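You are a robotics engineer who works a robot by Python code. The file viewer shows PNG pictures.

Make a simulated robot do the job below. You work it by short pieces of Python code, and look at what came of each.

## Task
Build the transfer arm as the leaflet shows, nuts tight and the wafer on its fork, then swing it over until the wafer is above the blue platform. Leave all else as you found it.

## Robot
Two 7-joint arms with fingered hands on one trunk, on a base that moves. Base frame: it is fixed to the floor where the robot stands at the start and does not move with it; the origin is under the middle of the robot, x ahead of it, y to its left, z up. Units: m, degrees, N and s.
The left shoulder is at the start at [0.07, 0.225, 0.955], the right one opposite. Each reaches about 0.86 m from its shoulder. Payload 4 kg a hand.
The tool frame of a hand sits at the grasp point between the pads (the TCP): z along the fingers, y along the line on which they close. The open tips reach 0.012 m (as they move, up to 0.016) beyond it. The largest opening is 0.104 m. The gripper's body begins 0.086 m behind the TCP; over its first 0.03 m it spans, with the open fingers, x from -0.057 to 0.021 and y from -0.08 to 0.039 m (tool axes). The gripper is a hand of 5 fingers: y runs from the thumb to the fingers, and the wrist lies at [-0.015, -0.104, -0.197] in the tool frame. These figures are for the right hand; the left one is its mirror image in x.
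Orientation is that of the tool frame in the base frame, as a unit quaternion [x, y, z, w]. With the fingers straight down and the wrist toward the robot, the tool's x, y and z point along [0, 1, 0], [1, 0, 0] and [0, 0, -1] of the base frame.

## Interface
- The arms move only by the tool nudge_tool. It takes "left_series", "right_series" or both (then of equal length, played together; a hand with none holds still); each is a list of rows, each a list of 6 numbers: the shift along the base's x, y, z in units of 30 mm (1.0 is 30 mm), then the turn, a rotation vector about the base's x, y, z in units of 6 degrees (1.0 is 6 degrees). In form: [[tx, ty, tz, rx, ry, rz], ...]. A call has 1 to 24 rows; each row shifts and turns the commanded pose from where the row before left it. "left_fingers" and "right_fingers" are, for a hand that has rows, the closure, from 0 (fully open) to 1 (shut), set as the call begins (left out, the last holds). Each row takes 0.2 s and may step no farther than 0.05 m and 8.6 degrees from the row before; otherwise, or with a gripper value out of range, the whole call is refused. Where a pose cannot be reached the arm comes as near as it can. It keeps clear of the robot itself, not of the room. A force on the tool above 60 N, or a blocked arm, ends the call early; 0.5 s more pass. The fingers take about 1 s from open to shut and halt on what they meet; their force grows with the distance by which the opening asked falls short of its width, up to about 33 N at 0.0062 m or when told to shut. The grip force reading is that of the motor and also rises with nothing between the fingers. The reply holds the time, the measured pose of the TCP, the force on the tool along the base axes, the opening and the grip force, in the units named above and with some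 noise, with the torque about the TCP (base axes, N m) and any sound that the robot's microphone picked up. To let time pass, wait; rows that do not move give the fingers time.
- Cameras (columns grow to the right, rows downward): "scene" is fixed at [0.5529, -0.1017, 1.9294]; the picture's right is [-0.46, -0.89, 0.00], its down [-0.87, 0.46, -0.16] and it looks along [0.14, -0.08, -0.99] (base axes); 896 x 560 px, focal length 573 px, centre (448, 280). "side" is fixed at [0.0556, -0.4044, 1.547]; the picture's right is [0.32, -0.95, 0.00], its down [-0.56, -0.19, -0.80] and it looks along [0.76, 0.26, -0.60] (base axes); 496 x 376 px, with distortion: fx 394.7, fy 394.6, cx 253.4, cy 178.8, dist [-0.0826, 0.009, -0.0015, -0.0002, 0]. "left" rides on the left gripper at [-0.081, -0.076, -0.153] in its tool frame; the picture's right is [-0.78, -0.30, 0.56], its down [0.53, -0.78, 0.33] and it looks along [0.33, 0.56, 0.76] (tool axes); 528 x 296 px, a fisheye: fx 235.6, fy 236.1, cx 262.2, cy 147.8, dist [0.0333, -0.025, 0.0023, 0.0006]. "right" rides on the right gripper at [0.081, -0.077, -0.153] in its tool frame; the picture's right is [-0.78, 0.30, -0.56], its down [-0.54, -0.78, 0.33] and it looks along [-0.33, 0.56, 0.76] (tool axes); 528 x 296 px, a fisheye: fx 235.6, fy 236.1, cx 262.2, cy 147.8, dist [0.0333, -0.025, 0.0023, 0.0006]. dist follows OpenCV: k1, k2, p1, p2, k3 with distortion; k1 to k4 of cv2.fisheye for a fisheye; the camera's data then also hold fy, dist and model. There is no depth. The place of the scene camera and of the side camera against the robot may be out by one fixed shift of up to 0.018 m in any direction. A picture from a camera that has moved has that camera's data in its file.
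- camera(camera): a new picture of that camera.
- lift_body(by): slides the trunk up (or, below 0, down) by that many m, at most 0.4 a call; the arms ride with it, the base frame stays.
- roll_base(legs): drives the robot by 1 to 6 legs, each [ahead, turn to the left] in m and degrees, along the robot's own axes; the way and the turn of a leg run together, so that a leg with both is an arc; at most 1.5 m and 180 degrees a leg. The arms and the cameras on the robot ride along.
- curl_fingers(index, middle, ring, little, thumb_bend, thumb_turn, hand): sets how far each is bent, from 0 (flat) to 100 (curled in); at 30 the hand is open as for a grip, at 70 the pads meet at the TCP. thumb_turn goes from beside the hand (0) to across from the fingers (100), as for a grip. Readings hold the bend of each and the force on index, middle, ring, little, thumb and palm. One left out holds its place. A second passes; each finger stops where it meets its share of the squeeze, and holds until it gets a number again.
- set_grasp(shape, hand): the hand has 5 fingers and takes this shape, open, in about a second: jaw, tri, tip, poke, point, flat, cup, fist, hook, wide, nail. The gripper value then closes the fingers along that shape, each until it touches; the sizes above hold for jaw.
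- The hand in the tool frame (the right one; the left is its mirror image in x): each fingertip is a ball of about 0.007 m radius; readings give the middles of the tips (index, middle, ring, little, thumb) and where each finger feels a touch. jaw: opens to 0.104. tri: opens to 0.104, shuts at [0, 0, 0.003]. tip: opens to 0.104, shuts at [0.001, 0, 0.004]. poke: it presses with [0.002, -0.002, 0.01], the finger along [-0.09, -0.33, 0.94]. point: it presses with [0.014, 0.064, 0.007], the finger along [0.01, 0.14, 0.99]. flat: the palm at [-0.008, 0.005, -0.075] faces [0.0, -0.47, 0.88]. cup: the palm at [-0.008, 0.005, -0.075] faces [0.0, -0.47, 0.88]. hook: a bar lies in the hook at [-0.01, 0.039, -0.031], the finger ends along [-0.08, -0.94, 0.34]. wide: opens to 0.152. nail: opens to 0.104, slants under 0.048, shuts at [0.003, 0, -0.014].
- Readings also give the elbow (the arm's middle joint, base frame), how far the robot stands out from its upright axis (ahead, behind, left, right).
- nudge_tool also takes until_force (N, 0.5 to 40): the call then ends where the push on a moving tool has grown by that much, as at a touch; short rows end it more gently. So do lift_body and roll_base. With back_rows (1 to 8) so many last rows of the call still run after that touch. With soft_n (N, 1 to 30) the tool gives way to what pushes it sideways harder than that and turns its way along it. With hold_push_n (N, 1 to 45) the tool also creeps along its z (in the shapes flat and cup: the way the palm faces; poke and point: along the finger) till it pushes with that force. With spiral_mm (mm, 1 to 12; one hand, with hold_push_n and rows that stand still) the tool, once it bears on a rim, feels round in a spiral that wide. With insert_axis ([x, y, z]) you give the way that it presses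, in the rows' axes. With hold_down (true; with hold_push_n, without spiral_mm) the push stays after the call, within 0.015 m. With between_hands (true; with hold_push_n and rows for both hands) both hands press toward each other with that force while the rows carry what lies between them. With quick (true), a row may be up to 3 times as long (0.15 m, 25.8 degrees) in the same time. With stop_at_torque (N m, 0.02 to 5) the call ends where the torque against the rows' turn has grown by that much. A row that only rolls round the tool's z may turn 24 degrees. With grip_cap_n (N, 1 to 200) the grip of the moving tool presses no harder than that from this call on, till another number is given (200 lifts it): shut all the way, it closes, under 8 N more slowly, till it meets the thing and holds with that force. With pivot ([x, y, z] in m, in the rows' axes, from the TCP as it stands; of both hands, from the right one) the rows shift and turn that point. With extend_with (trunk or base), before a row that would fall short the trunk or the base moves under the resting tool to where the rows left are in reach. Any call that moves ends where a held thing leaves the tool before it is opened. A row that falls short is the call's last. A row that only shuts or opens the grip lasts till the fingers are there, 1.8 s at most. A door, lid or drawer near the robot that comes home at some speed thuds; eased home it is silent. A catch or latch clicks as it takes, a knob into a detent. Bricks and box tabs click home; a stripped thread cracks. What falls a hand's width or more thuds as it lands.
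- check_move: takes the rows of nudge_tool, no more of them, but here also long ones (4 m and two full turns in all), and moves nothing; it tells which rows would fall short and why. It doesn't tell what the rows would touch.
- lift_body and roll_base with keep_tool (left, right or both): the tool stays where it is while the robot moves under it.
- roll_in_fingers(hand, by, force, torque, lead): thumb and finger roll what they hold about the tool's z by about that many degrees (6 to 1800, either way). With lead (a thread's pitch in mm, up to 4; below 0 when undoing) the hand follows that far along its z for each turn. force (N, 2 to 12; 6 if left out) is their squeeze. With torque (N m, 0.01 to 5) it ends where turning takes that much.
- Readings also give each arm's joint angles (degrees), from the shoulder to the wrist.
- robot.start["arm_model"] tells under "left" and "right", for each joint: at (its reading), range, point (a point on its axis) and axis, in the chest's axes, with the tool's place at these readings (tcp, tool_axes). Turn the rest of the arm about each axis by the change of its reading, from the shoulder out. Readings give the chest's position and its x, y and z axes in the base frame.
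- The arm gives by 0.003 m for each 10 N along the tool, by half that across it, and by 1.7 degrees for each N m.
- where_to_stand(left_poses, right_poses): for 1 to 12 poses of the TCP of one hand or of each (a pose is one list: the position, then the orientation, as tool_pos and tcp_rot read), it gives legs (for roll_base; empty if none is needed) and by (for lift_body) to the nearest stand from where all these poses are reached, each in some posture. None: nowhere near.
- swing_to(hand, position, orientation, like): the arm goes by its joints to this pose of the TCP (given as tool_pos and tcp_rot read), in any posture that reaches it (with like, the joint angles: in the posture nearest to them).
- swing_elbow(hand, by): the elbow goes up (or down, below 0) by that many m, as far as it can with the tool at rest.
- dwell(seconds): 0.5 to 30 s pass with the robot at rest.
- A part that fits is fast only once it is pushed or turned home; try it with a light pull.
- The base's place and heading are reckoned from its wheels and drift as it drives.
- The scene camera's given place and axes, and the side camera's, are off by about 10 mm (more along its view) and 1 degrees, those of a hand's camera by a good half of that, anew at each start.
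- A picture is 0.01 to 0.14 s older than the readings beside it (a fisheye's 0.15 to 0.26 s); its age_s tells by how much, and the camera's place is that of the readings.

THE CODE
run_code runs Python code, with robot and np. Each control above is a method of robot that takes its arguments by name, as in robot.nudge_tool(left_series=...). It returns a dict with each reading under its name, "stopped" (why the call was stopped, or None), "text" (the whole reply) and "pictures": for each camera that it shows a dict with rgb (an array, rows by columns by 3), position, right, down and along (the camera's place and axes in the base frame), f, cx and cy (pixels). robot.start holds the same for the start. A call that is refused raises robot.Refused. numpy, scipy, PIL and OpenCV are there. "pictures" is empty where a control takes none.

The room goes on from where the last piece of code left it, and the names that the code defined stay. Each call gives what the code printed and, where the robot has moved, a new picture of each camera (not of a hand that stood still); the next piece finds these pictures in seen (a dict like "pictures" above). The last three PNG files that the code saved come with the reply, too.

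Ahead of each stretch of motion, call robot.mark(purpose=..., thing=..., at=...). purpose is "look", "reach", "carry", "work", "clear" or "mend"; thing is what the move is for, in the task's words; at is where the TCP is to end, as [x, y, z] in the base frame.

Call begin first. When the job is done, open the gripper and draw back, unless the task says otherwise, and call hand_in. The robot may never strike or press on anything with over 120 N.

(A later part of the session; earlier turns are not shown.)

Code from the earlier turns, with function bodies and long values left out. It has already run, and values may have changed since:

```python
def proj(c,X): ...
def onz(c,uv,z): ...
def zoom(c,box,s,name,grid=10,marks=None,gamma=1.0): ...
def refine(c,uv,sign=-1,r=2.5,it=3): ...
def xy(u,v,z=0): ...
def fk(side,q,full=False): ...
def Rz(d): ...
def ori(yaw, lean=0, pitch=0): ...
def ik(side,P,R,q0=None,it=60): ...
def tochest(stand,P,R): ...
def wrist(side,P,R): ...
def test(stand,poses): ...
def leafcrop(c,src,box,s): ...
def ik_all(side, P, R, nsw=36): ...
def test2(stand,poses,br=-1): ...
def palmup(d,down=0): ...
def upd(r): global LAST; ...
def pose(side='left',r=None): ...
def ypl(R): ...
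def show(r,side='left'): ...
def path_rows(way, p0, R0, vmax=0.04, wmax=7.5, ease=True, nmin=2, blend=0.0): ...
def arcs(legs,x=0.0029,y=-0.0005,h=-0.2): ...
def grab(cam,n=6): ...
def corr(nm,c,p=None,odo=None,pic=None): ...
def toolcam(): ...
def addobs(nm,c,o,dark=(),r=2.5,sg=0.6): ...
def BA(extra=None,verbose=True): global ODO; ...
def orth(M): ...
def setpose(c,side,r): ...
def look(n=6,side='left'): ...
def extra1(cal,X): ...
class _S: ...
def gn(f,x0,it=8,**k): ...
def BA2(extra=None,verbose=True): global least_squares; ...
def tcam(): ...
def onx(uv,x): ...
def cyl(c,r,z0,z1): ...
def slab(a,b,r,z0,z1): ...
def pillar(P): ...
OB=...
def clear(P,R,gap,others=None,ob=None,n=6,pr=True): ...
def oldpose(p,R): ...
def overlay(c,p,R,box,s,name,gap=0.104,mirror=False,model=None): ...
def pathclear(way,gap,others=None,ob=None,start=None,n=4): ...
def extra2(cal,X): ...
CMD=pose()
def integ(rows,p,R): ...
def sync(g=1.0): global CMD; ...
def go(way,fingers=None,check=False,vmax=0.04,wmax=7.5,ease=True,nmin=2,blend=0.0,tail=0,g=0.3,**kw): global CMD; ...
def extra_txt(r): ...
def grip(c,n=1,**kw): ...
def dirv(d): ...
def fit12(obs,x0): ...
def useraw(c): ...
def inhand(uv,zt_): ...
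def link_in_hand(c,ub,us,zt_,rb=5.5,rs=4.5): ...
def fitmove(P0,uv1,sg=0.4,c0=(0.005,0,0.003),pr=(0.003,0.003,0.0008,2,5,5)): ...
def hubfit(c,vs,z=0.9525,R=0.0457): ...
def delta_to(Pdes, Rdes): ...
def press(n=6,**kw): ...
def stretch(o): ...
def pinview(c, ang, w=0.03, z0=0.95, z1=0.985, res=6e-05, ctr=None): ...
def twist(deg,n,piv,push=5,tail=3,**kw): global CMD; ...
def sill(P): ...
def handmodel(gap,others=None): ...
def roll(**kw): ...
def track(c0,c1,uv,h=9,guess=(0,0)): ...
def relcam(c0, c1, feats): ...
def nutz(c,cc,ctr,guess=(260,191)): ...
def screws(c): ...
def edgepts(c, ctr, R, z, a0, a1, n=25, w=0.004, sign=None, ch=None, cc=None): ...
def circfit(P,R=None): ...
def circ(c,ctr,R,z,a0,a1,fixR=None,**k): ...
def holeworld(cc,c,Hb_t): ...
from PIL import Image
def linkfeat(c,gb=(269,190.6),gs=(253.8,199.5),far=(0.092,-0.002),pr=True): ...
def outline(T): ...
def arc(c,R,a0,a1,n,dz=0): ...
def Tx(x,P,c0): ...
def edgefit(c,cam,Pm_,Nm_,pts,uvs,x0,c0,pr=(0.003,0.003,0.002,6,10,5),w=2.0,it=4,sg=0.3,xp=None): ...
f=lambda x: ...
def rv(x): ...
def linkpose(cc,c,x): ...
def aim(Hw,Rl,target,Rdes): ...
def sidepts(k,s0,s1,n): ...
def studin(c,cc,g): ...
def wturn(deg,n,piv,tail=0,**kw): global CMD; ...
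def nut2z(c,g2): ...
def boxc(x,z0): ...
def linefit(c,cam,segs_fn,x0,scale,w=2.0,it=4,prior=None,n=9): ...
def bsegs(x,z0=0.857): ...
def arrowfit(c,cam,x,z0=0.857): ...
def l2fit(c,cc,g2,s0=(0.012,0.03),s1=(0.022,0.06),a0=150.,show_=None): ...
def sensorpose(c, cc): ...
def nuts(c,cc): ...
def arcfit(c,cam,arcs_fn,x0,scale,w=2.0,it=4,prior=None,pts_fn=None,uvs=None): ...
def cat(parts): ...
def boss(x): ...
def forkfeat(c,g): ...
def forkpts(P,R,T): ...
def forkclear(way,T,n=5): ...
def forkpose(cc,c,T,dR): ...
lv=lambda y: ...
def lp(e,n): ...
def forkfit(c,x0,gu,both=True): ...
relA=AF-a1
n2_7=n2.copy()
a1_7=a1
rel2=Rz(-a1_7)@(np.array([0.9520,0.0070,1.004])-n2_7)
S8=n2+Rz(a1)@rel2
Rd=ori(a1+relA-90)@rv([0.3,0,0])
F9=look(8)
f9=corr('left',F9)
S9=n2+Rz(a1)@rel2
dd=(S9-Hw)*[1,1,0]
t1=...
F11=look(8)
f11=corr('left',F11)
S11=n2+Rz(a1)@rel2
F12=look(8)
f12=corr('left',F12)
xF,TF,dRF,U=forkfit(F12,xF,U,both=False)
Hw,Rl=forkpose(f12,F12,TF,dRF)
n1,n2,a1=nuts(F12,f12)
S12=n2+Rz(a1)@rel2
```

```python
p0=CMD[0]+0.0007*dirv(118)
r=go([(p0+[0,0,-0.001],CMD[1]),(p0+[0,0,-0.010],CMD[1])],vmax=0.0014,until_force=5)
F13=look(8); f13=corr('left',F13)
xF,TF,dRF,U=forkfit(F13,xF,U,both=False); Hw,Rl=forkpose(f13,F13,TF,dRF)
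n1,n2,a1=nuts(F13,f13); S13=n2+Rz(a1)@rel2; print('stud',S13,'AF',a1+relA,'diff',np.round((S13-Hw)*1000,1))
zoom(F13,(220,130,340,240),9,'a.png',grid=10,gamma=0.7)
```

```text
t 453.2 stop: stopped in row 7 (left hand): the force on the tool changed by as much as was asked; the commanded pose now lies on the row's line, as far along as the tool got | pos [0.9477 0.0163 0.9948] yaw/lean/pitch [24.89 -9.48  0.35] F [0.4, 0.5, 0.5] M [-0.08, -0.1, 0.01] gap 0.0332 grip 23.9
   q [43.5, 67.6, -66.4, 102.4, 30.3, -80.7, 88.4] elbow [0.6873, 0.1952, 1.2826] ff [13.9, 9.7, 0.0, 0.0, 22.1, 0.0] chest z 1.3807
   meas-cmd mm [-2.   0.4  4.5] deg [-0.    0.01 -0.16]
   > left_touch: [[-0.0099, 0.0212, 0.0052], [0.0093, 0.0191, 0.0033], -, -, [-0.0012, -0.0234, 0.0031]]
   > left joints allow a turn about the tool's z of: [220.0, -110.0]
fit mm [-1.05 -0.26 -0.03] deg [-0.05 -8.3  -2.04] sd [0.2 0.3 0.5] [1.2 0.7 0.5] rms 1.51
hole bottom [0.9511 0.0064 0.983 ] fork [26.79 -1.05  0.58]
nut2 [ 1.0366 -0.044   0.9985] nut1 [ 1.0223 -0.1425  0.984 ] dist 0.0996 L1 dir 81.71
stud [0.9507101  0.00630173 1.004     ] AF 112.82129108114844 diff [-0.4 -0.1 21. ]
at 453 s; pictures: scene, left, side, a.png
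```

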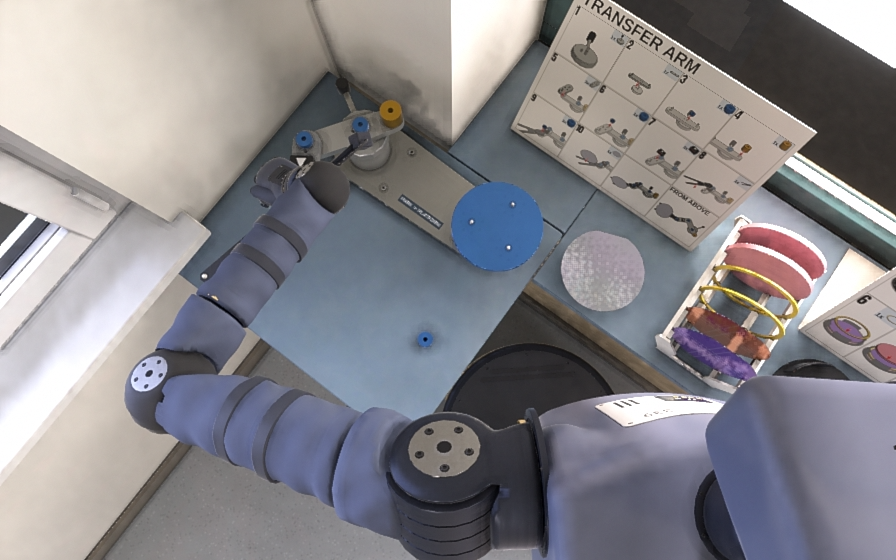

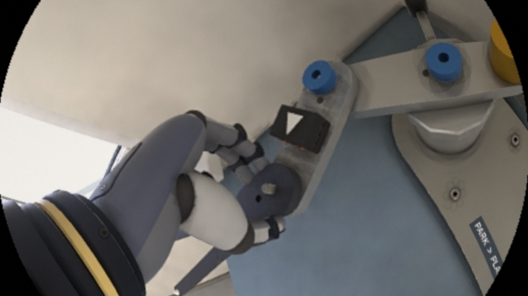

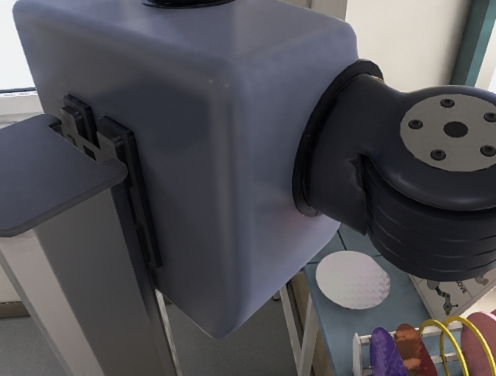

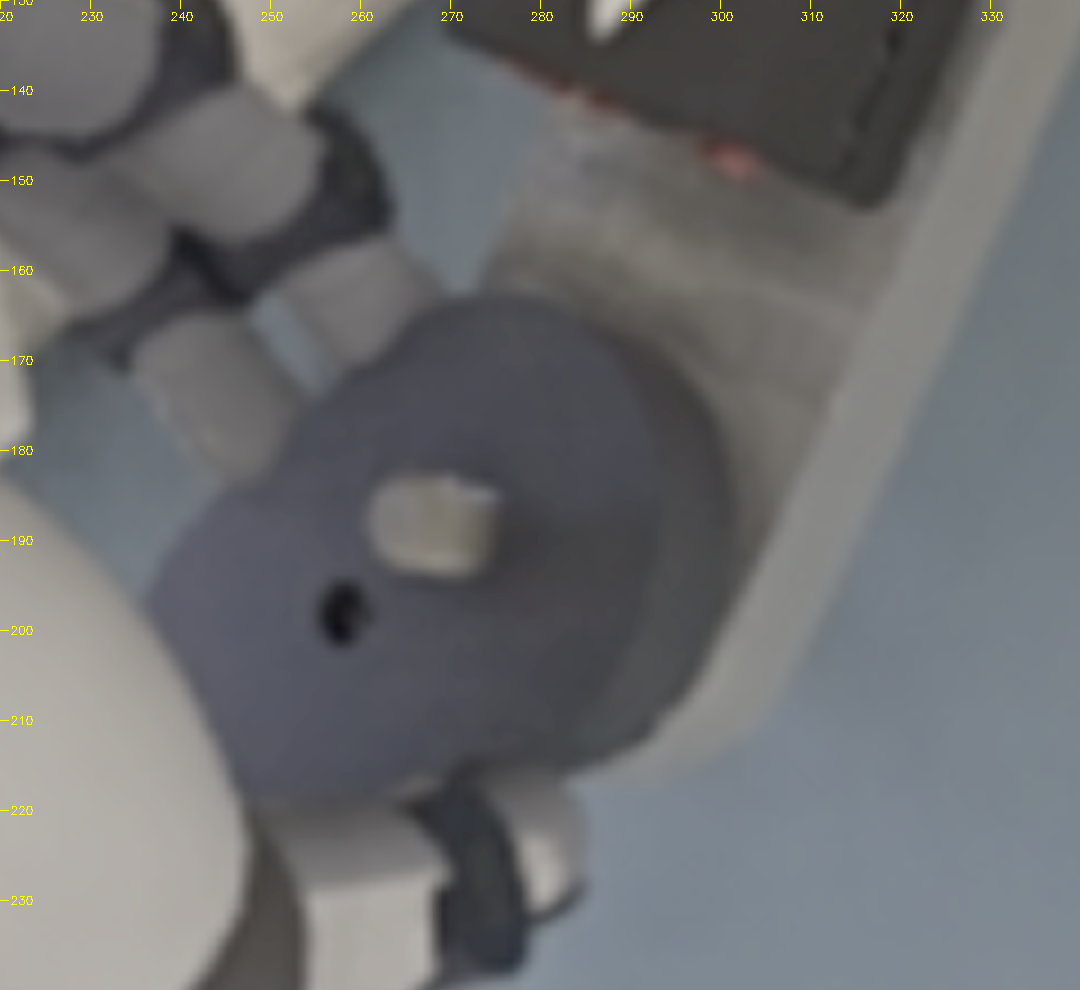

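```python
r=press(3,hold_push_n=6)
robot.mark(purpose='clear',thing='fork',at=[float(x) for x in CMD[0]+[0,0,0.035]])
r=grip(0.45,3)
F14=look(8); f14=corr('left',F14)
xF,TF,dRF,U=forkfit(F14,xF+[0,0,0,0,-2,0],U,both=False); Hw,Rl=forkpose(f14,F14,TF,dRF)
zoom(F14,(140,110,400,296),4.3,'a.png',grid=10,gamma=0.7)
nA=np.array([0.6452,-0.0716]); p,R=pose()
for y in (60,40,20):
    Rn=ori(y); way=[(p+[0,0,0.04],R),(np.array([0.80,-0.04,1.02]),ori((y+25)/2)),(np.array([*nA,0.95]),Rn),(np.array([*nA,0.872]),Rn)]
    print(y); go(way,check=True)
```

```text
t 454.0 stop: None | pos [0.9477 0.0163 0.9946] yaw/lean/pitch [24.93 -9.09  0.6 ] F [0.4, 0.1, 3.9] M [-0.04, -0.12, 0.01] gap 0.0332 grip 23.7
   q [43.4, 67.6, -66.4, 102.5, 30.0, -80.5, 88.7] elbow [0.6899, 0.2001, 1.2827] ff [17.2, 10.2, 0.0, 0.0, 22.5, 0.1] chest z 1.3813
   > left_mean force: [-0.01, 0.44, 2.89]
   > left_touch: [[-0.0101, 0.0214, 0.0059], [0.0095, 0.0197, 0.0045], -, -, [-0.0012, -0.0235, 0.0025]]
   > left joints allow a turn about the tool's z of: [220.0, -110.0]
t 456.6 stop: None | pos [0.948  0.0161 0.9945] yaw/lean/pitch [24.92 -9.05  0.76] F [0.1, -0.3, 0.5] M [0.0, 0.01, 0.03] gap 0.0577 grip 0.1
   q [43.3, 67.6, -66.3, 102.6, 29.9, -80.5, 88.9] elbow [0.6899, 0.2001, 1.2827] ff [0.0, 0.0, 0.0, 0.0, 0.0, 0.0] chest z 1.3813
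   tips [[-0.0081, 0.0365, 0.004], [0.0083, 0.0364, 0.0041], [0.025, -0.0071, -0.0558], [0.0366, -0.0076, -0.0614], [-0.0001, -0.0365, 0.0029]]
   > left_mean force: [-0.02, -0.38, 0.15]
   > left joints allow a turn about the tool's z of: [220.0, -110.0]
fit mm [-0.73 -0.56 -0.07] deg [  0.23 -12.11   0.53] sd [0.3 0.3 0.5] [1.2 0.7 0.5] rms 1.44
hole bottom [0.9509 0.0057 0.9835] fork [24.28  3.17  0.5 ]
60
13 rows: every row is in reach
left fingertips at the last pose, as now bent (base frame): [[0.67, -0.044, 0.865], [0.656, -0.036, 0.866], [0.621, -0.065, 0.926], [0.611, -0.06, 0.932], [0.627, -0.103, 0.867]]
40
13 rows: every row is in reach
left fingertips at the last pose, as now bent (base frame): [[0.678, -0.054, 0.865], [0.668, -0.042, 0.866], [0.625, -0.057, 0.926], [0.617, -0.049, 0.932], [0.617, -0.095, 0.867]]
20
13 rows: every row is in reach
left fingertips at the last pose, as now bent (base frame): [[0.682, -0.066, 0.865], [0.677, -0.051, 0.866], [0.631, -0.051, 0.926], [0.626, -0.041, 0.932], [0.611, -0.084, 0.867]]
at 457 s; pictures: scene, left, side, a.png
```

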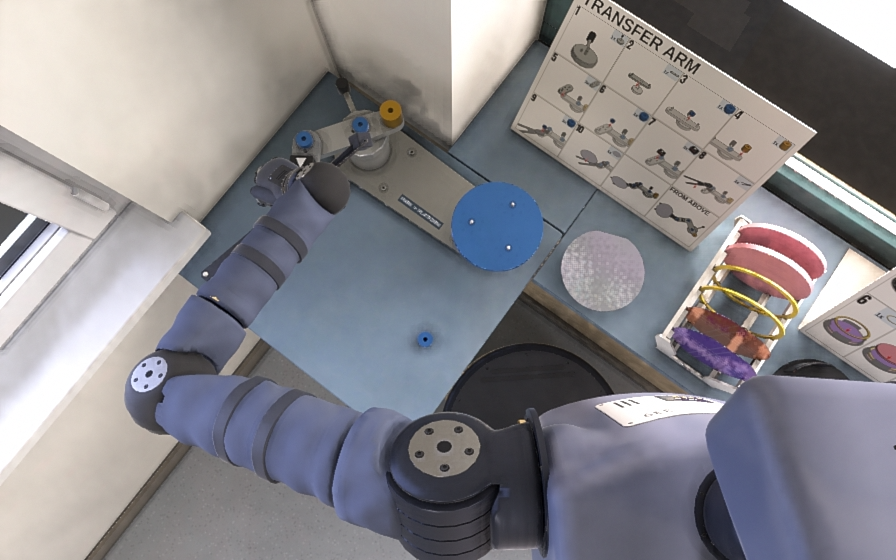

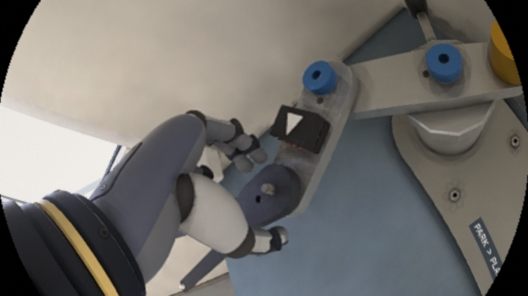

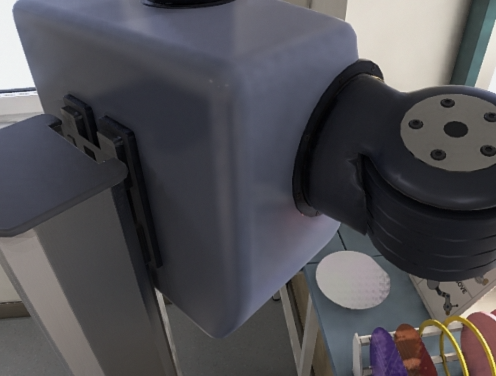

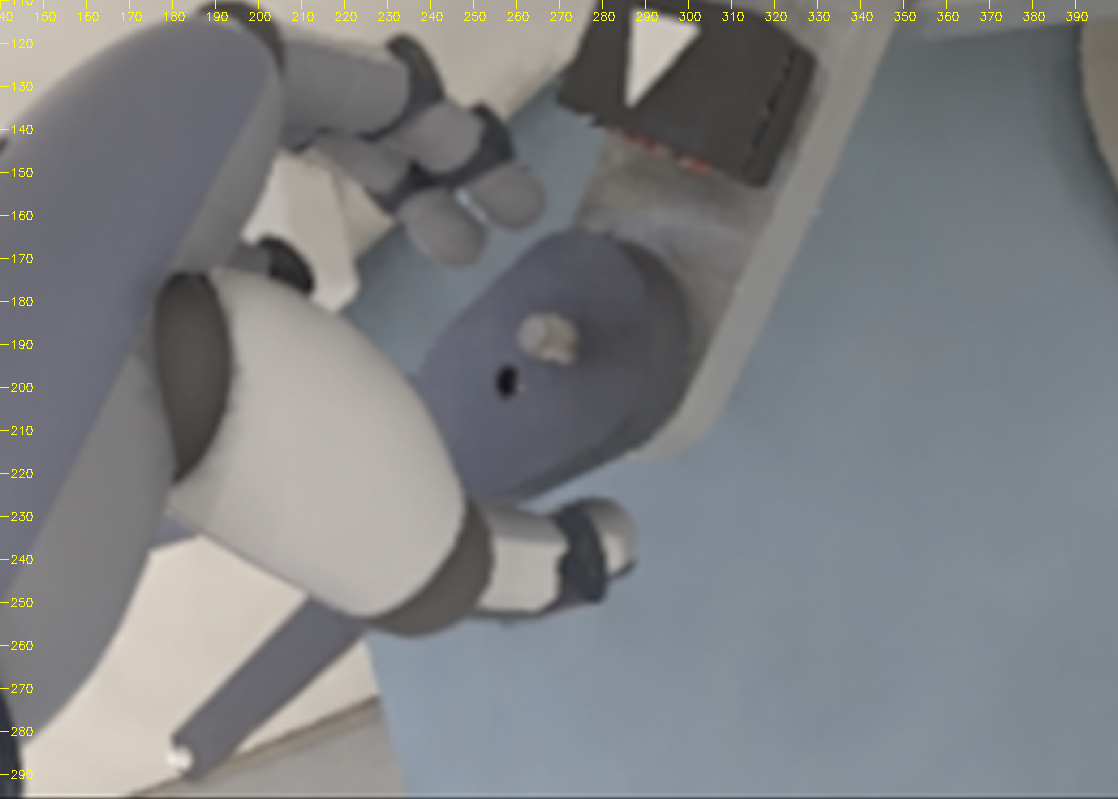

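```python
Rn=ori(45); way=[(p+[0,0,0.04],R),(np.array([0.80,-0.04,1.02]),ori(35)),(np.array([*nA,0.95]),Rn),(np.array([*nA,0.905]),Rn)]
robot.mark(purpose='reach',thing='blue nut',at=[*map(float,nA),0.872])
r=go(way,vmax=0.04,blend=0.8,tail=0)
r=upd(robot.set_grasp(shape='tip',hand='left')); show(r)
G1=look(12); g1=corr('left',G1)
Image.fromarray(zoom(G1,(0,0,528,296),2.2,None,grid=20,gamma=0.8,marks=proj(g1,np.array([[*nA,0.874]])))).save('a.png')
```

```text
t 459.4 stop: None | pos [ 0.6446 -0.0722  0.9025] yaw/lean/pitch [45.44 -0.42 -0.17] F [0.2, 0.2, -0.3] M [0.01, 0.02, 0.01] gap 0.0577 grip 0.0
   q [31.7, 50.1, -98.7, 128.8, 12.7, -111.9, 157.9] elbow [0.6748, 0.1399, 1.1858] ff [0.0, 0.1, 0.0, 0.1, 0.0, 0.1] chest z 1.381
   meas-cmd mm [-0.6 -0.6 -2.5] deg [0.18 0.42 0.44]
   > left joints allow a turn about the tool's z of: [130.0, -20.0]
t 460.3 stop: None | pos [ 0.6447 -0.0724  0.9025] yaw/lean/pitch [45.44 -0.57 -0.11] F [0.9, -0.3, -0.2] M [0.01, -0.02, 0.02] gap 0.0973 grip 0.0
   q [31.7, 50.1, -98.6, 128.8, 12.7, -111.8, 157.9] elbow [0.6748, 0.1399, 1.1858] ff [0.0, 0.0, 0.1, 0.0, 0.0, 0.0] chest z 1.381
at 465 s; pictures: scene, left, side, a.png
```

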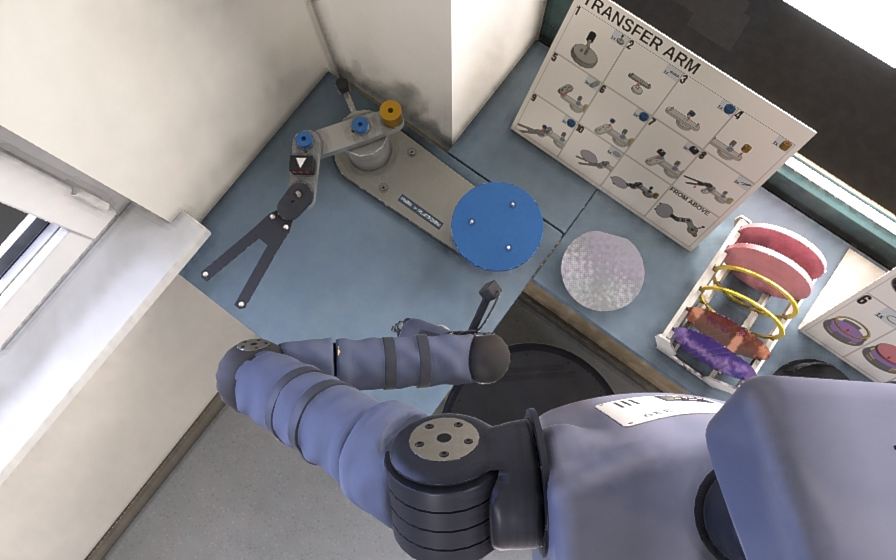

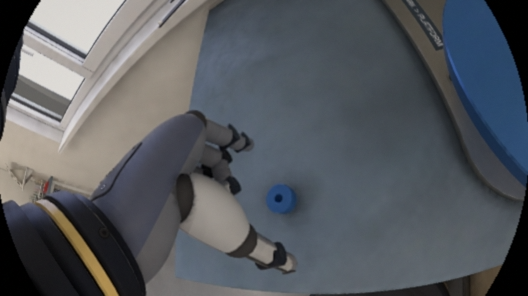

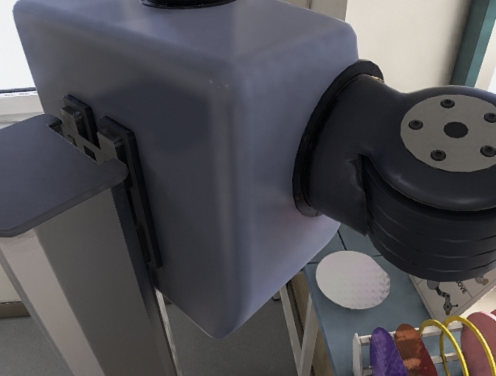

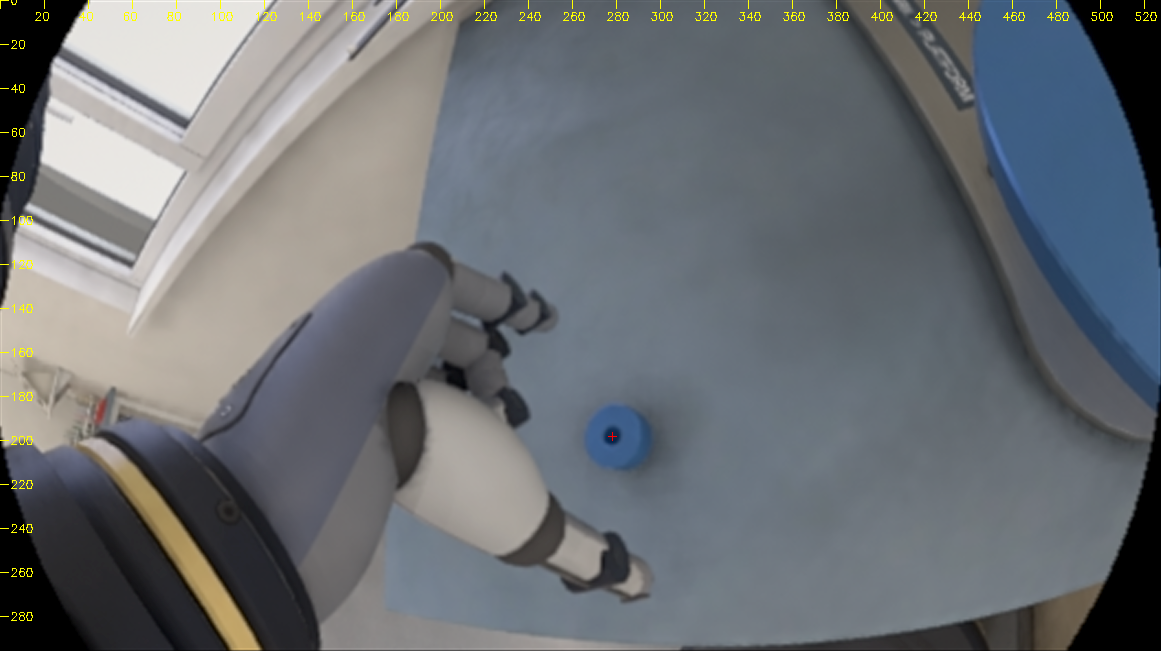

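```python
u=refine(G1,(278,198),-1,5.5); Nw=onz(g1,u,0.874); print(u,Nw)
Pg=np.array([Nw[0],Nw[1],0.8730])-Rn@np.array([0.0005,0,0])
t=delta_to(Pg,Rn)
r=go([(t[0]+[0,0,0.02],t[1]),t],fingers=0.6,vmax=0.009,tail=2)
G2=look(4); g2=corr('left',G2); u=refine(G2,(260,193),-1,6); p,R=pose(); h=inhand(u,p[2]-0.874); print(u,onz(g2,u,0.874),h)
d=R@np.array([h[0]-0.0005,h[1],0]); d[2]=0.8725-p[2]; print('corr',d)
if np.linalg.norm(d)<0.006:
    r=go([(CMD[0]+d,CMD[1])],fingers=1.0,nmin=1,ease=False,tail=4,grip_cap_n=8)
    print(r['left_fingertips'],r['left_touch'])
    G3=look(8); g3=corr('left',G3); u3=refine(G3,(260,193),-1,6); p,R=pose(); zt=p[2]-0.874; print(u3,onz(g3,u3,0.874),inhand(u3,zt))
    zoom(G3,(200,140,320,250),8,'a.png',grid=10,gamma=0.8)
```

```text
[278.14099981 197.95644481] [ 0.64530268 -0.07167425  0.874     ]
t 469.2 stop: None | pos [ 0.647  -0.0707  0.8737] yaw/lean/pitch [44.97 -0.   -0.  ] F [-0.1, -0.3, 0.8] M [-0.05, 0.0, -0.01] gap 0.0402 grip 0.1
   q [30.6, 48.7, -100.6, 123.3, 10.4, -107.3, 158.7] elbow [0.6715, 0.1332, 1.1825] ff [0.1, 0.0, 0.0, 0.0, 0.1, 0.1] chest z 1.3812
   meas-cmd mm [ 1.   0.7 -1. ] deg [0.27 0.36 0.28]
   > left_mean force: [0.05, -0.2, -0.06]
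   > left joints allow a turn about the tool's z of: [360.0, -30.0]
[261.70587006 193.60039697] [ 0.64693029 -0.07136817  0.874     ] [-0.00042343 -0.00052155 -0.0003    ]
corr [ 0.00028367 -0.00102189 -0.0012    ]
t 470.6 stop: None | pos [ 0.6453 -0.0723  0.8707] yaw/lean/pitch [44.97 -0.   -0.  ] F [-0.7, -0.1, 0.3] M [0.02, 0.0, 0.01] gap 0.0248 grip 8.2
   q [30.5, 48.4, -100.5, 122.9, 10.4, -107.2, 158.7] elbow [0.6707, 0.1331, 1.1808] ff [7.3, 0.1, 0.1, 0.0, 7.2, 0.1] chest z 1.3812
   meas-cmd mm [-1.3 -0.1 -2.5] deg [0.19 0.25 0.2 ]
   > left_mean force: [0.2, -0.04, 0.04]
   > left_touch: [[-0.0011, 0.0142, 0.0045], -, -, -, [-0.0011, -0.013, 0.0028]]
   > left joints allow a turn about the tool's z of: [360.0, -30.0]
[[0.0003, 0.0195, 0.0036], [0.0084, -0.004, -0.0509], [0.0247, -0.0075, -0.059], [0.0356, -0.0079, -0.0656], [0.0, -0.0178, 0.0031]] [[-0.0011, 0.0142, 0.0045], None, None, None, [-0.0011, -0.013, 0.0028]]
[259.13361667 191.27398483] [ 0.64634063 -0.07187268  0.874     ] [-0.00043316  0.00103821 -0.0033    ]
at 471 s; pictures: scene, left, side, a.png
```

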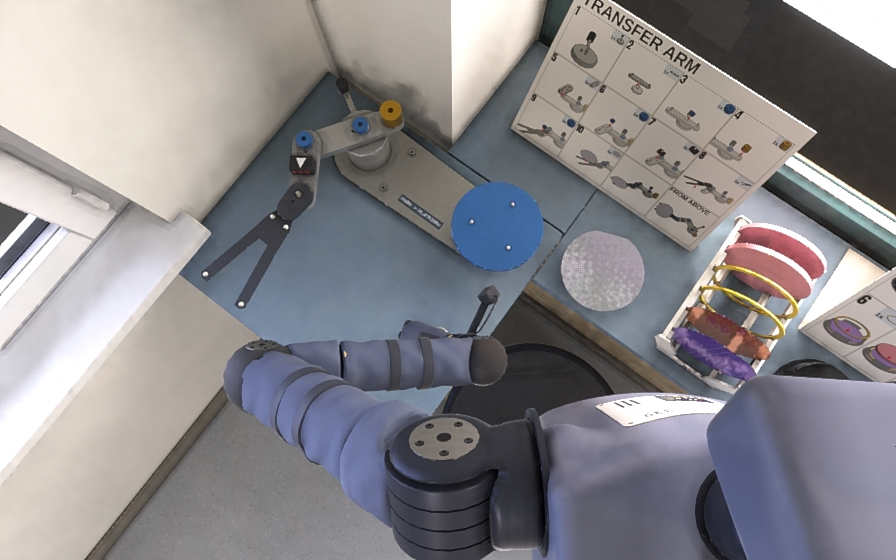

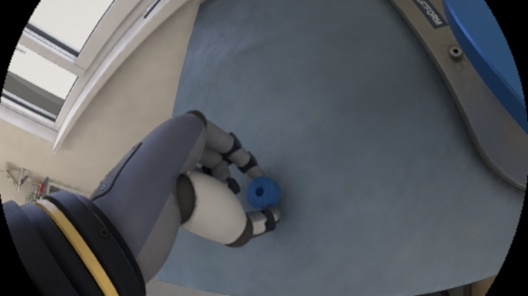

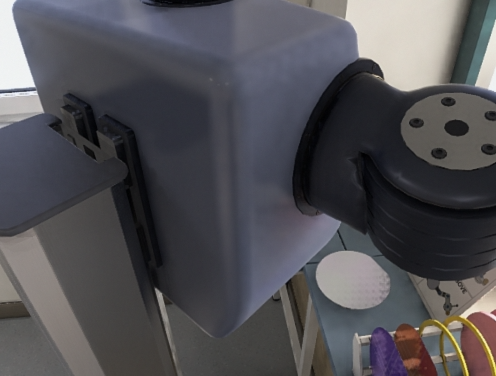

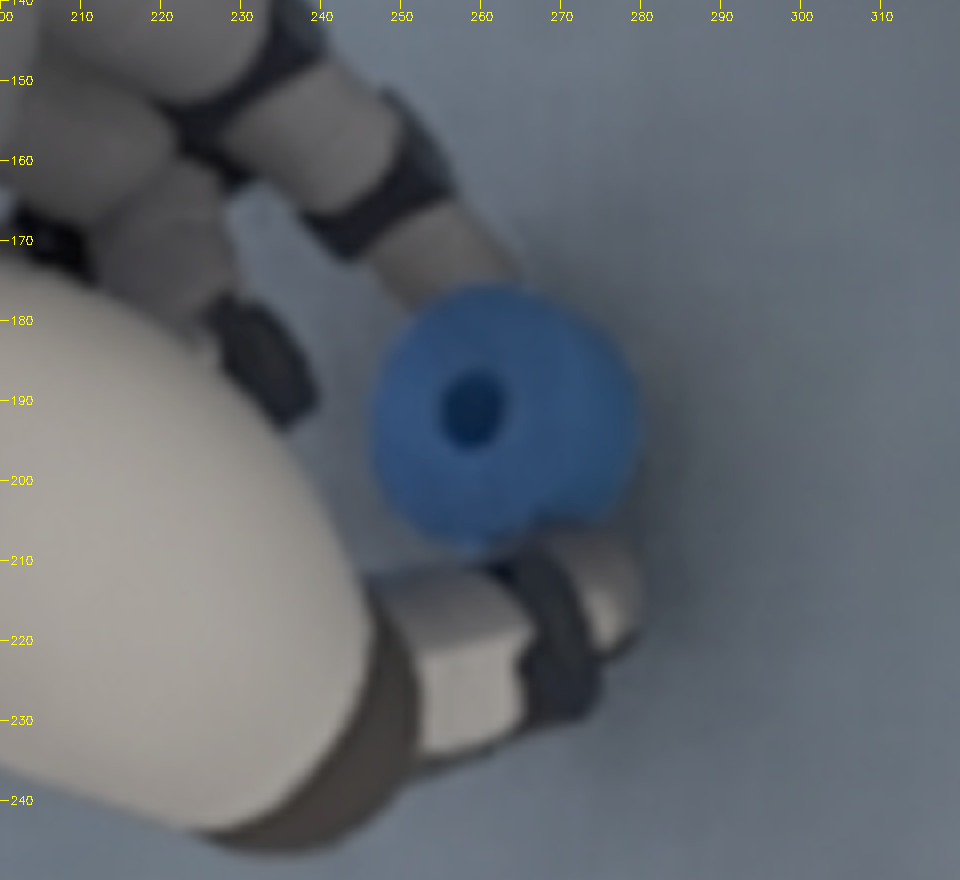

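```python
NT=inhand(u3,zt); NBt=NT+[0,0,0.0165]
E2=np.array([0.9522,0.0063]); OB['fork']=slab(E2,E2+0.03*dirv(114)[:2],0.022,0.982,0.995)
p,R=pose(); Rs_=ori(50)
Ph=np.array([*E2,1.004+0.006])-Rs_@NBt
way=[(p+[0.005,0,0.07],R),(np.array([0.82,-0.035,1.035]),ori(48)),(Ph+[-0.02,-0.005,0.008],Rs_),(Ph,Rs_)]
pathclear(way,0.028,'tip')
robot.mark(purpose='carry',thing='blue nut',at=[float(x) for x in Ph-[0,0,0.010]])
r=go(way,vmax=0.035,blend=0.8,tail=3)
G4=look(8); g4=corr('left',G4); u4=refine(G4,u3,-1,6); print(u4)
Hw,_=holeworld(g4,G4,inhand(u4,zt)+[0,0,0.0165]); print('nut bottom',Hw)
n1,n2,a1=nuts(G4,g4); S=n2+Rz(a1)@rel2; print('stud',S,'diff',np.round((S-Hw)*1000,1))
zoom(G4,(200,110,380,260),6,'a.png',grid=10,gamma=0.8,marks=proj(g4,arc([*S[:2],0.994],0.022,200,380,13)[0]))
```

```text
[(12.6, 'table', 'idxtip', [0.646, -0.072, 0.881]), (14.4, 'L2stud', 'idxtip', [0.942, 0.004, 1.027]), (17.2, 'fork', 'idxtip', [0.951, 0.006, 1.023]), (30.2, 'sensor', 'idxtip', [0.951, 0.006, 1.023])]
t 474.1 stop: None | pos [0.9528 0.0073 1.0241] yaw/lean/pitch [50.01 -0.28 -0.23] F [0.4, -0.1, 0.0] M [-0.02, 0.02, 0.02] gap 0.0229 grip 3.7
   q [58.6, 66.5, -78.8, 101.6, 40.0, -89.6, 114.3] elbow [0.7093, 0.1831, 1.3068] ff [3.6, 0.0, 0.1, 0.0, 3.4, 0.0] chest z 1.3817
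   meas-cmd mm [1.6 1.5 0.9] deg [0.01 0.36 0.01]
   > left_mean force: [0.35, -0.36, -0.43]
   > left_touch: [[0.0002, 0.0145, 0.0042], -, -, -, [-0.0005, -0.0125, 0.0025]]
   > left joints allow a turn about the tool's z of: [80.0, -80.0]
[259.44977301 191.65499265]
nut bottom [0.9535515  0.00736753 1.010895  ]
nut2 [ 1.0389 -0.042   0.9985] nut1 [ 1.0252 -0.1418  0.984 ] dist 0.1008 L1 dir 82.15
stud [0.95265016 0.00769195 1.004     ] diff [-0.9  0.3 -6.9]
at 474 s; pictures: scene, left, side, a.png
```

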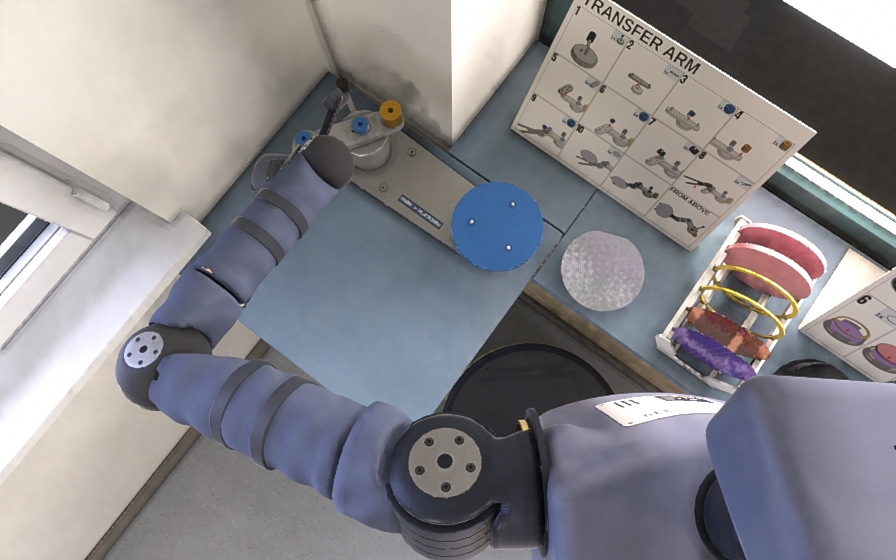

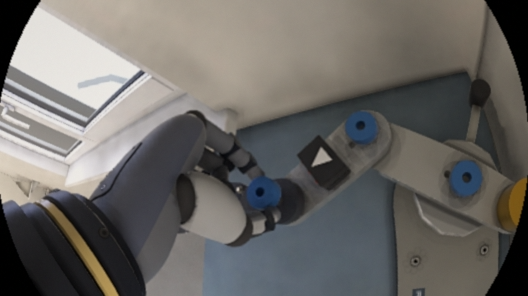

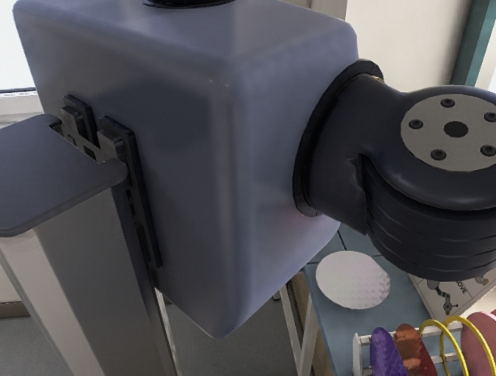

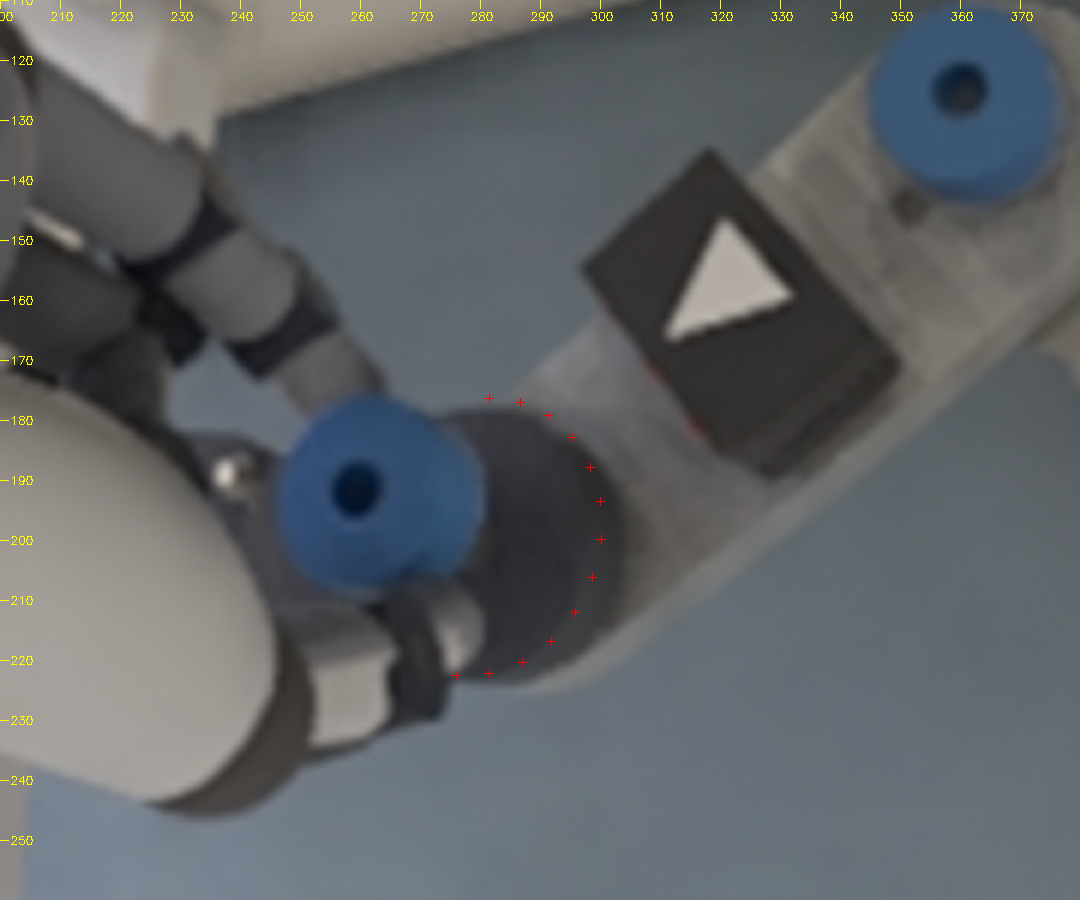

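```python
def bossarc(x):
    P,D=cat([arc([x[0],x[1],0.9935],0.022,340,385,8),arc([x[0],x[1],0.983],0.022,215,320,16)])
    P[:,2]-=np.tan(np.radians(3))*((P[:,:2]-x[:2])@dirv(114)[:2]); return P,D
xbs,E=arcfit(G4,g4,bossarc,S[:2],1e-3,w=2.5)
Sm=(np.r_[xbs,1.004]+S)/2; d=(Sm-Hw)*[1,1,0]; print(Sm,np.round(d*1000,1)); p0=CMD[0].copy()
r=go([(p0+d+[0,0,-0.002],CMD[1]),(p0+d+[0,0,-0.014],CMD[1])],vmax=0.0016,until_force=2.5,fingers=1.0,grip_cap_n=8)
G5=look(8); g5=corr('left',G5); u5=refine(G5,u4,-1,6); print(u5)
Hw,_=holeworld(g5,G5,inhand(u5,zt)+[0,0,0.0165]); print('nut bottom',Hw)
n1,n2,a1=nuts(G5,g5); S=n2+Rz(a1)@rel2; print('stud',S,'diff',np.round((S-Hw)*1000,1))
xbs,E=arcfit(G5,g5,bossarc,S[:2],1e-3,w=2.5)
zoom(G5,(200,110,380,260),6,'a.png',grid=10,gamma=0.8,marks=E)
```

```text
fit [0.9515 0.0072] sd [0.0001 0.0001] rms 3.03
[0.95208241 0.00742199 1.004     ] [-1.5  0.1 -0. ]
t 476.7 stop: stopped in row 11 (left hand): the force on the tool changed by as much as was asked; the commanded pose now lies on the row's line, as far along as the tool got | pos [0.9518 0.007  1.0121] yaw/lean/pitch [50.01 -0.28 -0.23] F [-0.6, -0.6, -0.5] M [0.0, 0.01, 0.01] gap 0.0265 grip 4.7
   q [57.2, 66.1, -79.1, 101.2, 39.1, -88.6, 115.3] elbow [0.7074, 0.1836, 1.3015] ff [4.1, 0.0, 0.0, 0.0, 4.5, 0.0] chest z 1.3817
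   meas-cmd mm [1.6 0.7 2.6] deg [0.01 0.25 0.01]
   > left_touch: [[-0.0019, 0.0156, 0.0032], -, -, -, [-0.0008, -0.013, 0.0023]]
   > left joints allow a turn about the tool's z of: [80.0, -80.0]
[260.19250583 190.92258148]
nut bottom [0.95336463 0.00668104 0.99888979]
nut2 [ 1.0401 -0.0433  0.9985] nut1 [ 1.0257 -0.1426  0.984 ] dist 0.1003 L1 dir 81.74
stud [0.95413657 0.0069317  1.004     ] diff [0.8 0.3 5.1]
fit [0.9532 0.0065] sd [0.0001 0.0001] rms 2.81
at 477 s; pictures: scene, left, side, a.png
```

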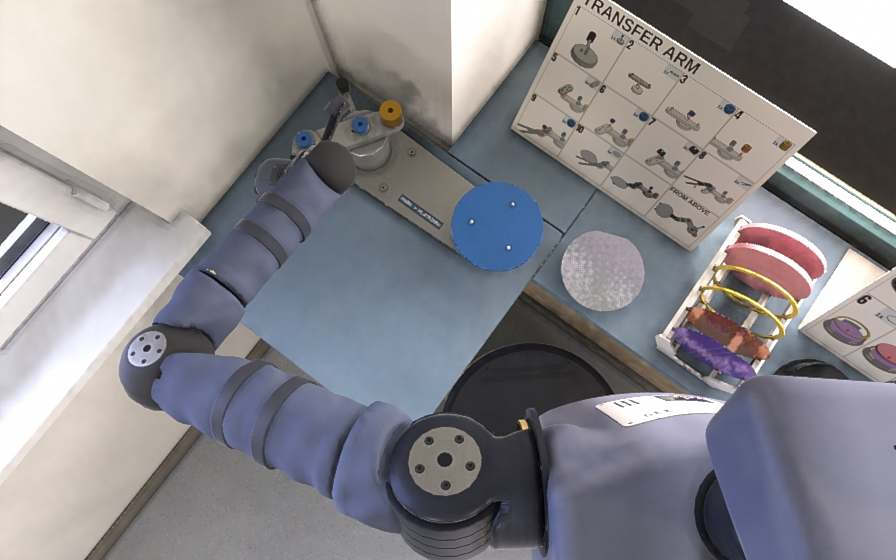

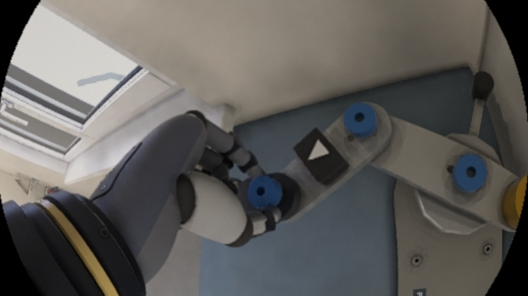

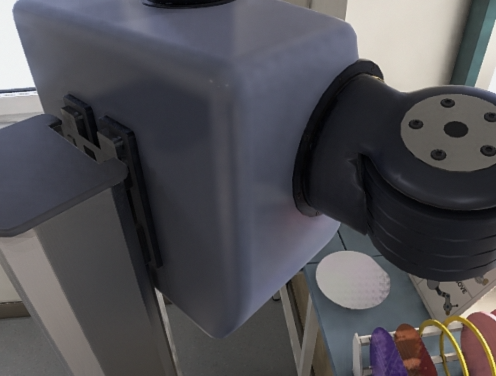

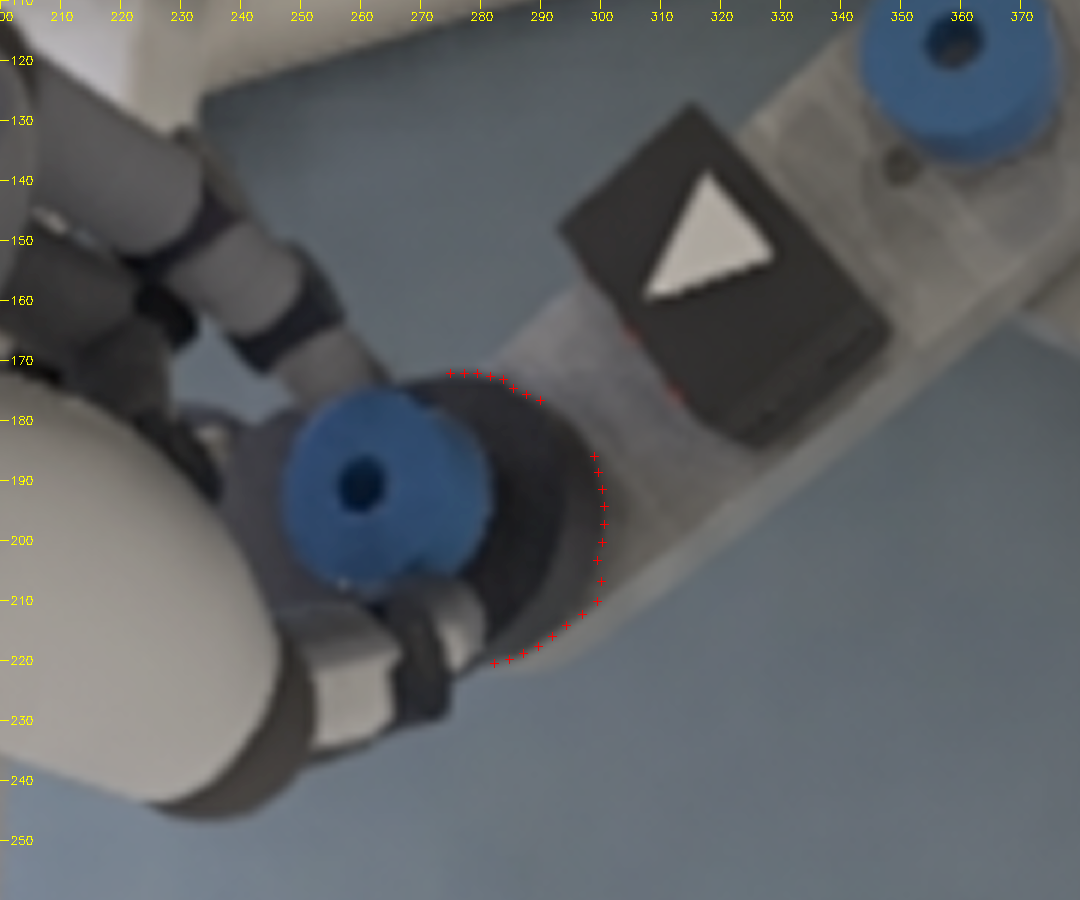

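```python
robot.mark(purpose='work',thing='blue nut',at=[float(x) for x in CMD[0]-[0,0,0.006]])
r=roll(by=900,lead=2.0,force=9,torque=0.27)
G6=look(8); g6=corr('left',G6); n1,n2,a1=nuts(G6,g6); S=n2+Rz(a1)@rel2; nutz(G6,g6,S,(260,191))
zoom(G6,(140,110,400,296),4.3,'a.png',grid=10,gamma=0.8)
```

```text
t 522.4 stop: None | pos [0.9502 0.007  1.0073] yaw/lean/pitch [50.01 -0.28 -0.23] F [0.2, 0.1, 0.8] M [0.01, -0.01, 0.0] gap 0.0361 grip 0.1
   q [56.7, 65.9, -79.2, 100.8, 38.7, -88.1, 115.6] elbow [0.7077, 0.1853, 1.3014] ff [0.0, 0.0, 0.1, 0.1, 0.0, 0.0] chest z 1.3817
   tips [-0.0008, 0.024, 0.0024] [0.0004, -0.0236, 0.0031]
   > fingers rolled: 901.0
   > strokes: 23
nut2 [ 1.0383 -0.0432  0.9985] nut1 [ 1.0242 -0.1426  0.984 ] dist 0.1004 L1 dir 81.94
nut px [259.7  190.99] top [0.9517 0.0067 1.0111]
at 522 s; pictures: scene, left, side, a.png
```

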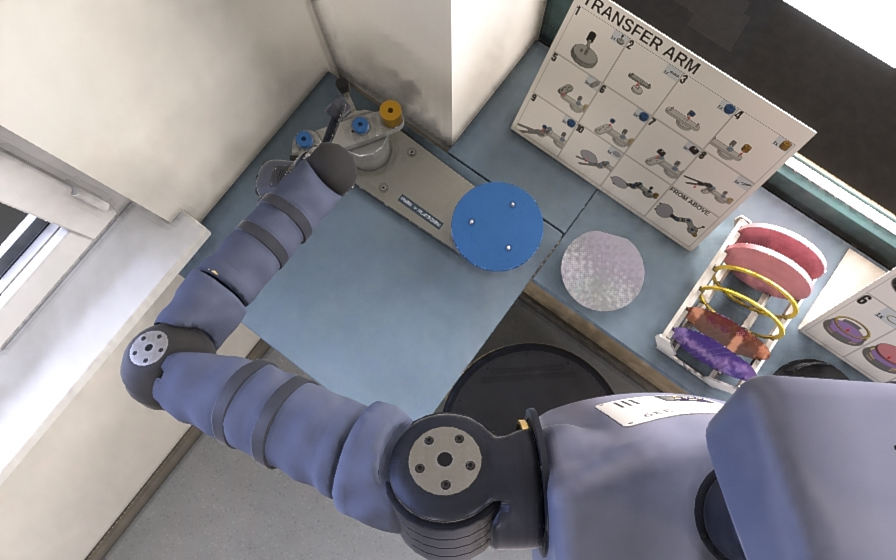

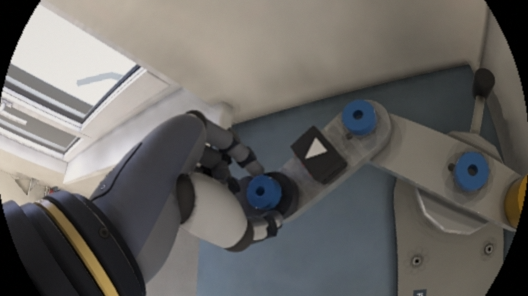

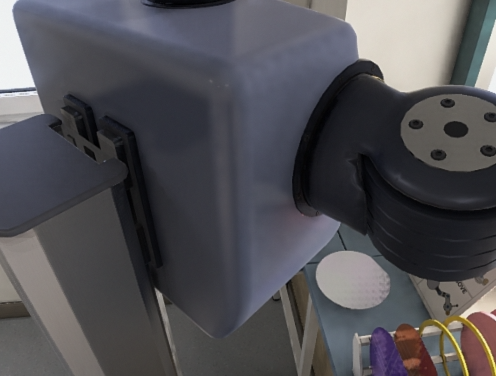

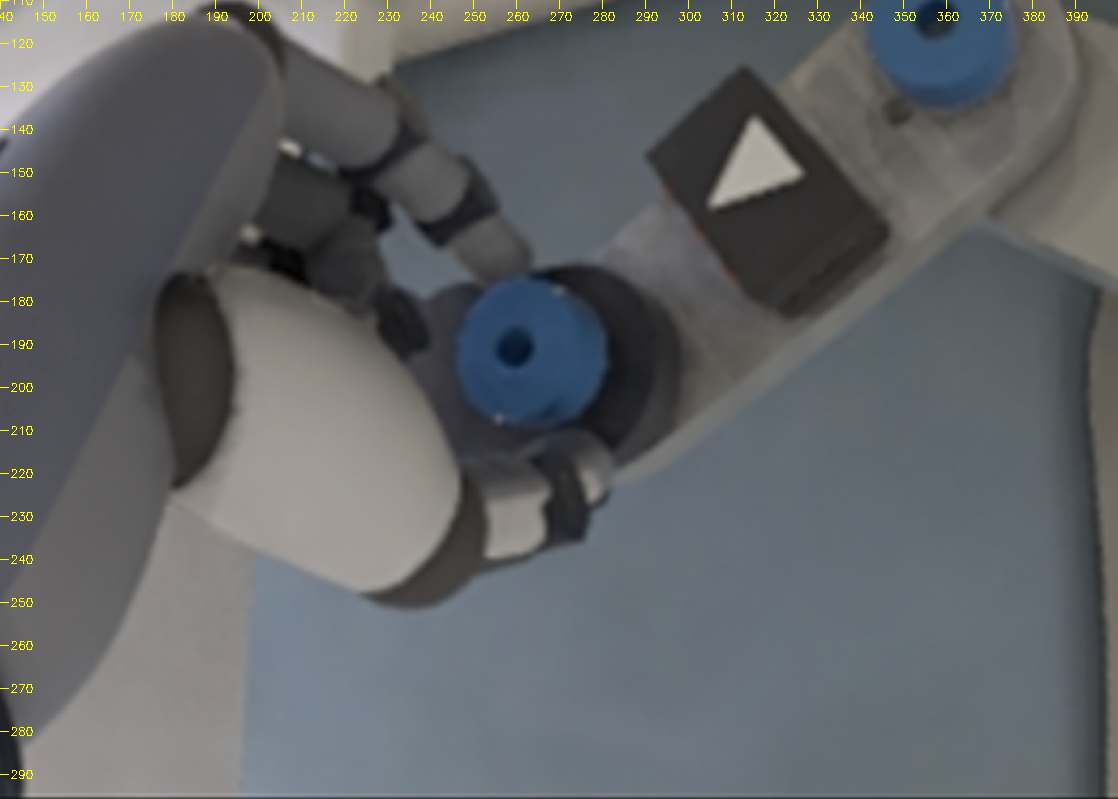

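```python
r=roll(by=380,lead=2.0,force=12,torque=0.27)
G7=look(8); g7=corr('left',G7); n1,n2,a1=nuts(G7,g7); S=n2+Rz(a1)@rel2; nutz(G7,g7,S,(260,191))
zoom(G7,(140,110,400,296),4.3,'a.png',grid=10,gamma=0.8)
```

```text
t 574.4 stop: it turns too hard, or the strokes slip, at about 0.20 N m | pos [0.9656 0.0078 0.9986] yaw/lean/pitch [ 4.369e+01 -6.200e-01 -1.000e-02] F [0.3, 1.5, 0.8] M [-0.03, 0.02, 0.0] gap 0.0373 grip 0.0
   q [47.3, 64.7, -67.9, 98.4, 33.7, -84.9, 106.2] elbow [0.7017, 0.1833, 1.2808] ff [0.0, 0.0, 0.1, 0.0, 1.1, 0.0] chest z 1.3817
   tips [0.0007, 0.0256, 0.0043] [-0.0001, -0.027, 0.0032]
   > left_mean force: [0.7, 0.46, 0.56]
   > left_touch: [-, -, -, -, [0.0062, -0.0344, 0.0049]]
   > fingers rolled: 337.0
   > strokes: 9
   > stopped: it turns too hard, or the strokes slip, at about 0.20 N m
nut2 [ 1.0558 -0.0362  0.9985] nut1 [ 1.0253 -0.1421  0.984 ] dist 0.1101 L1 dir 73.94
nut px [265.14 180.59] top [0.9781 0.0252 0.9756]
at 574 s; pictures: scene, left, side, a.png
```

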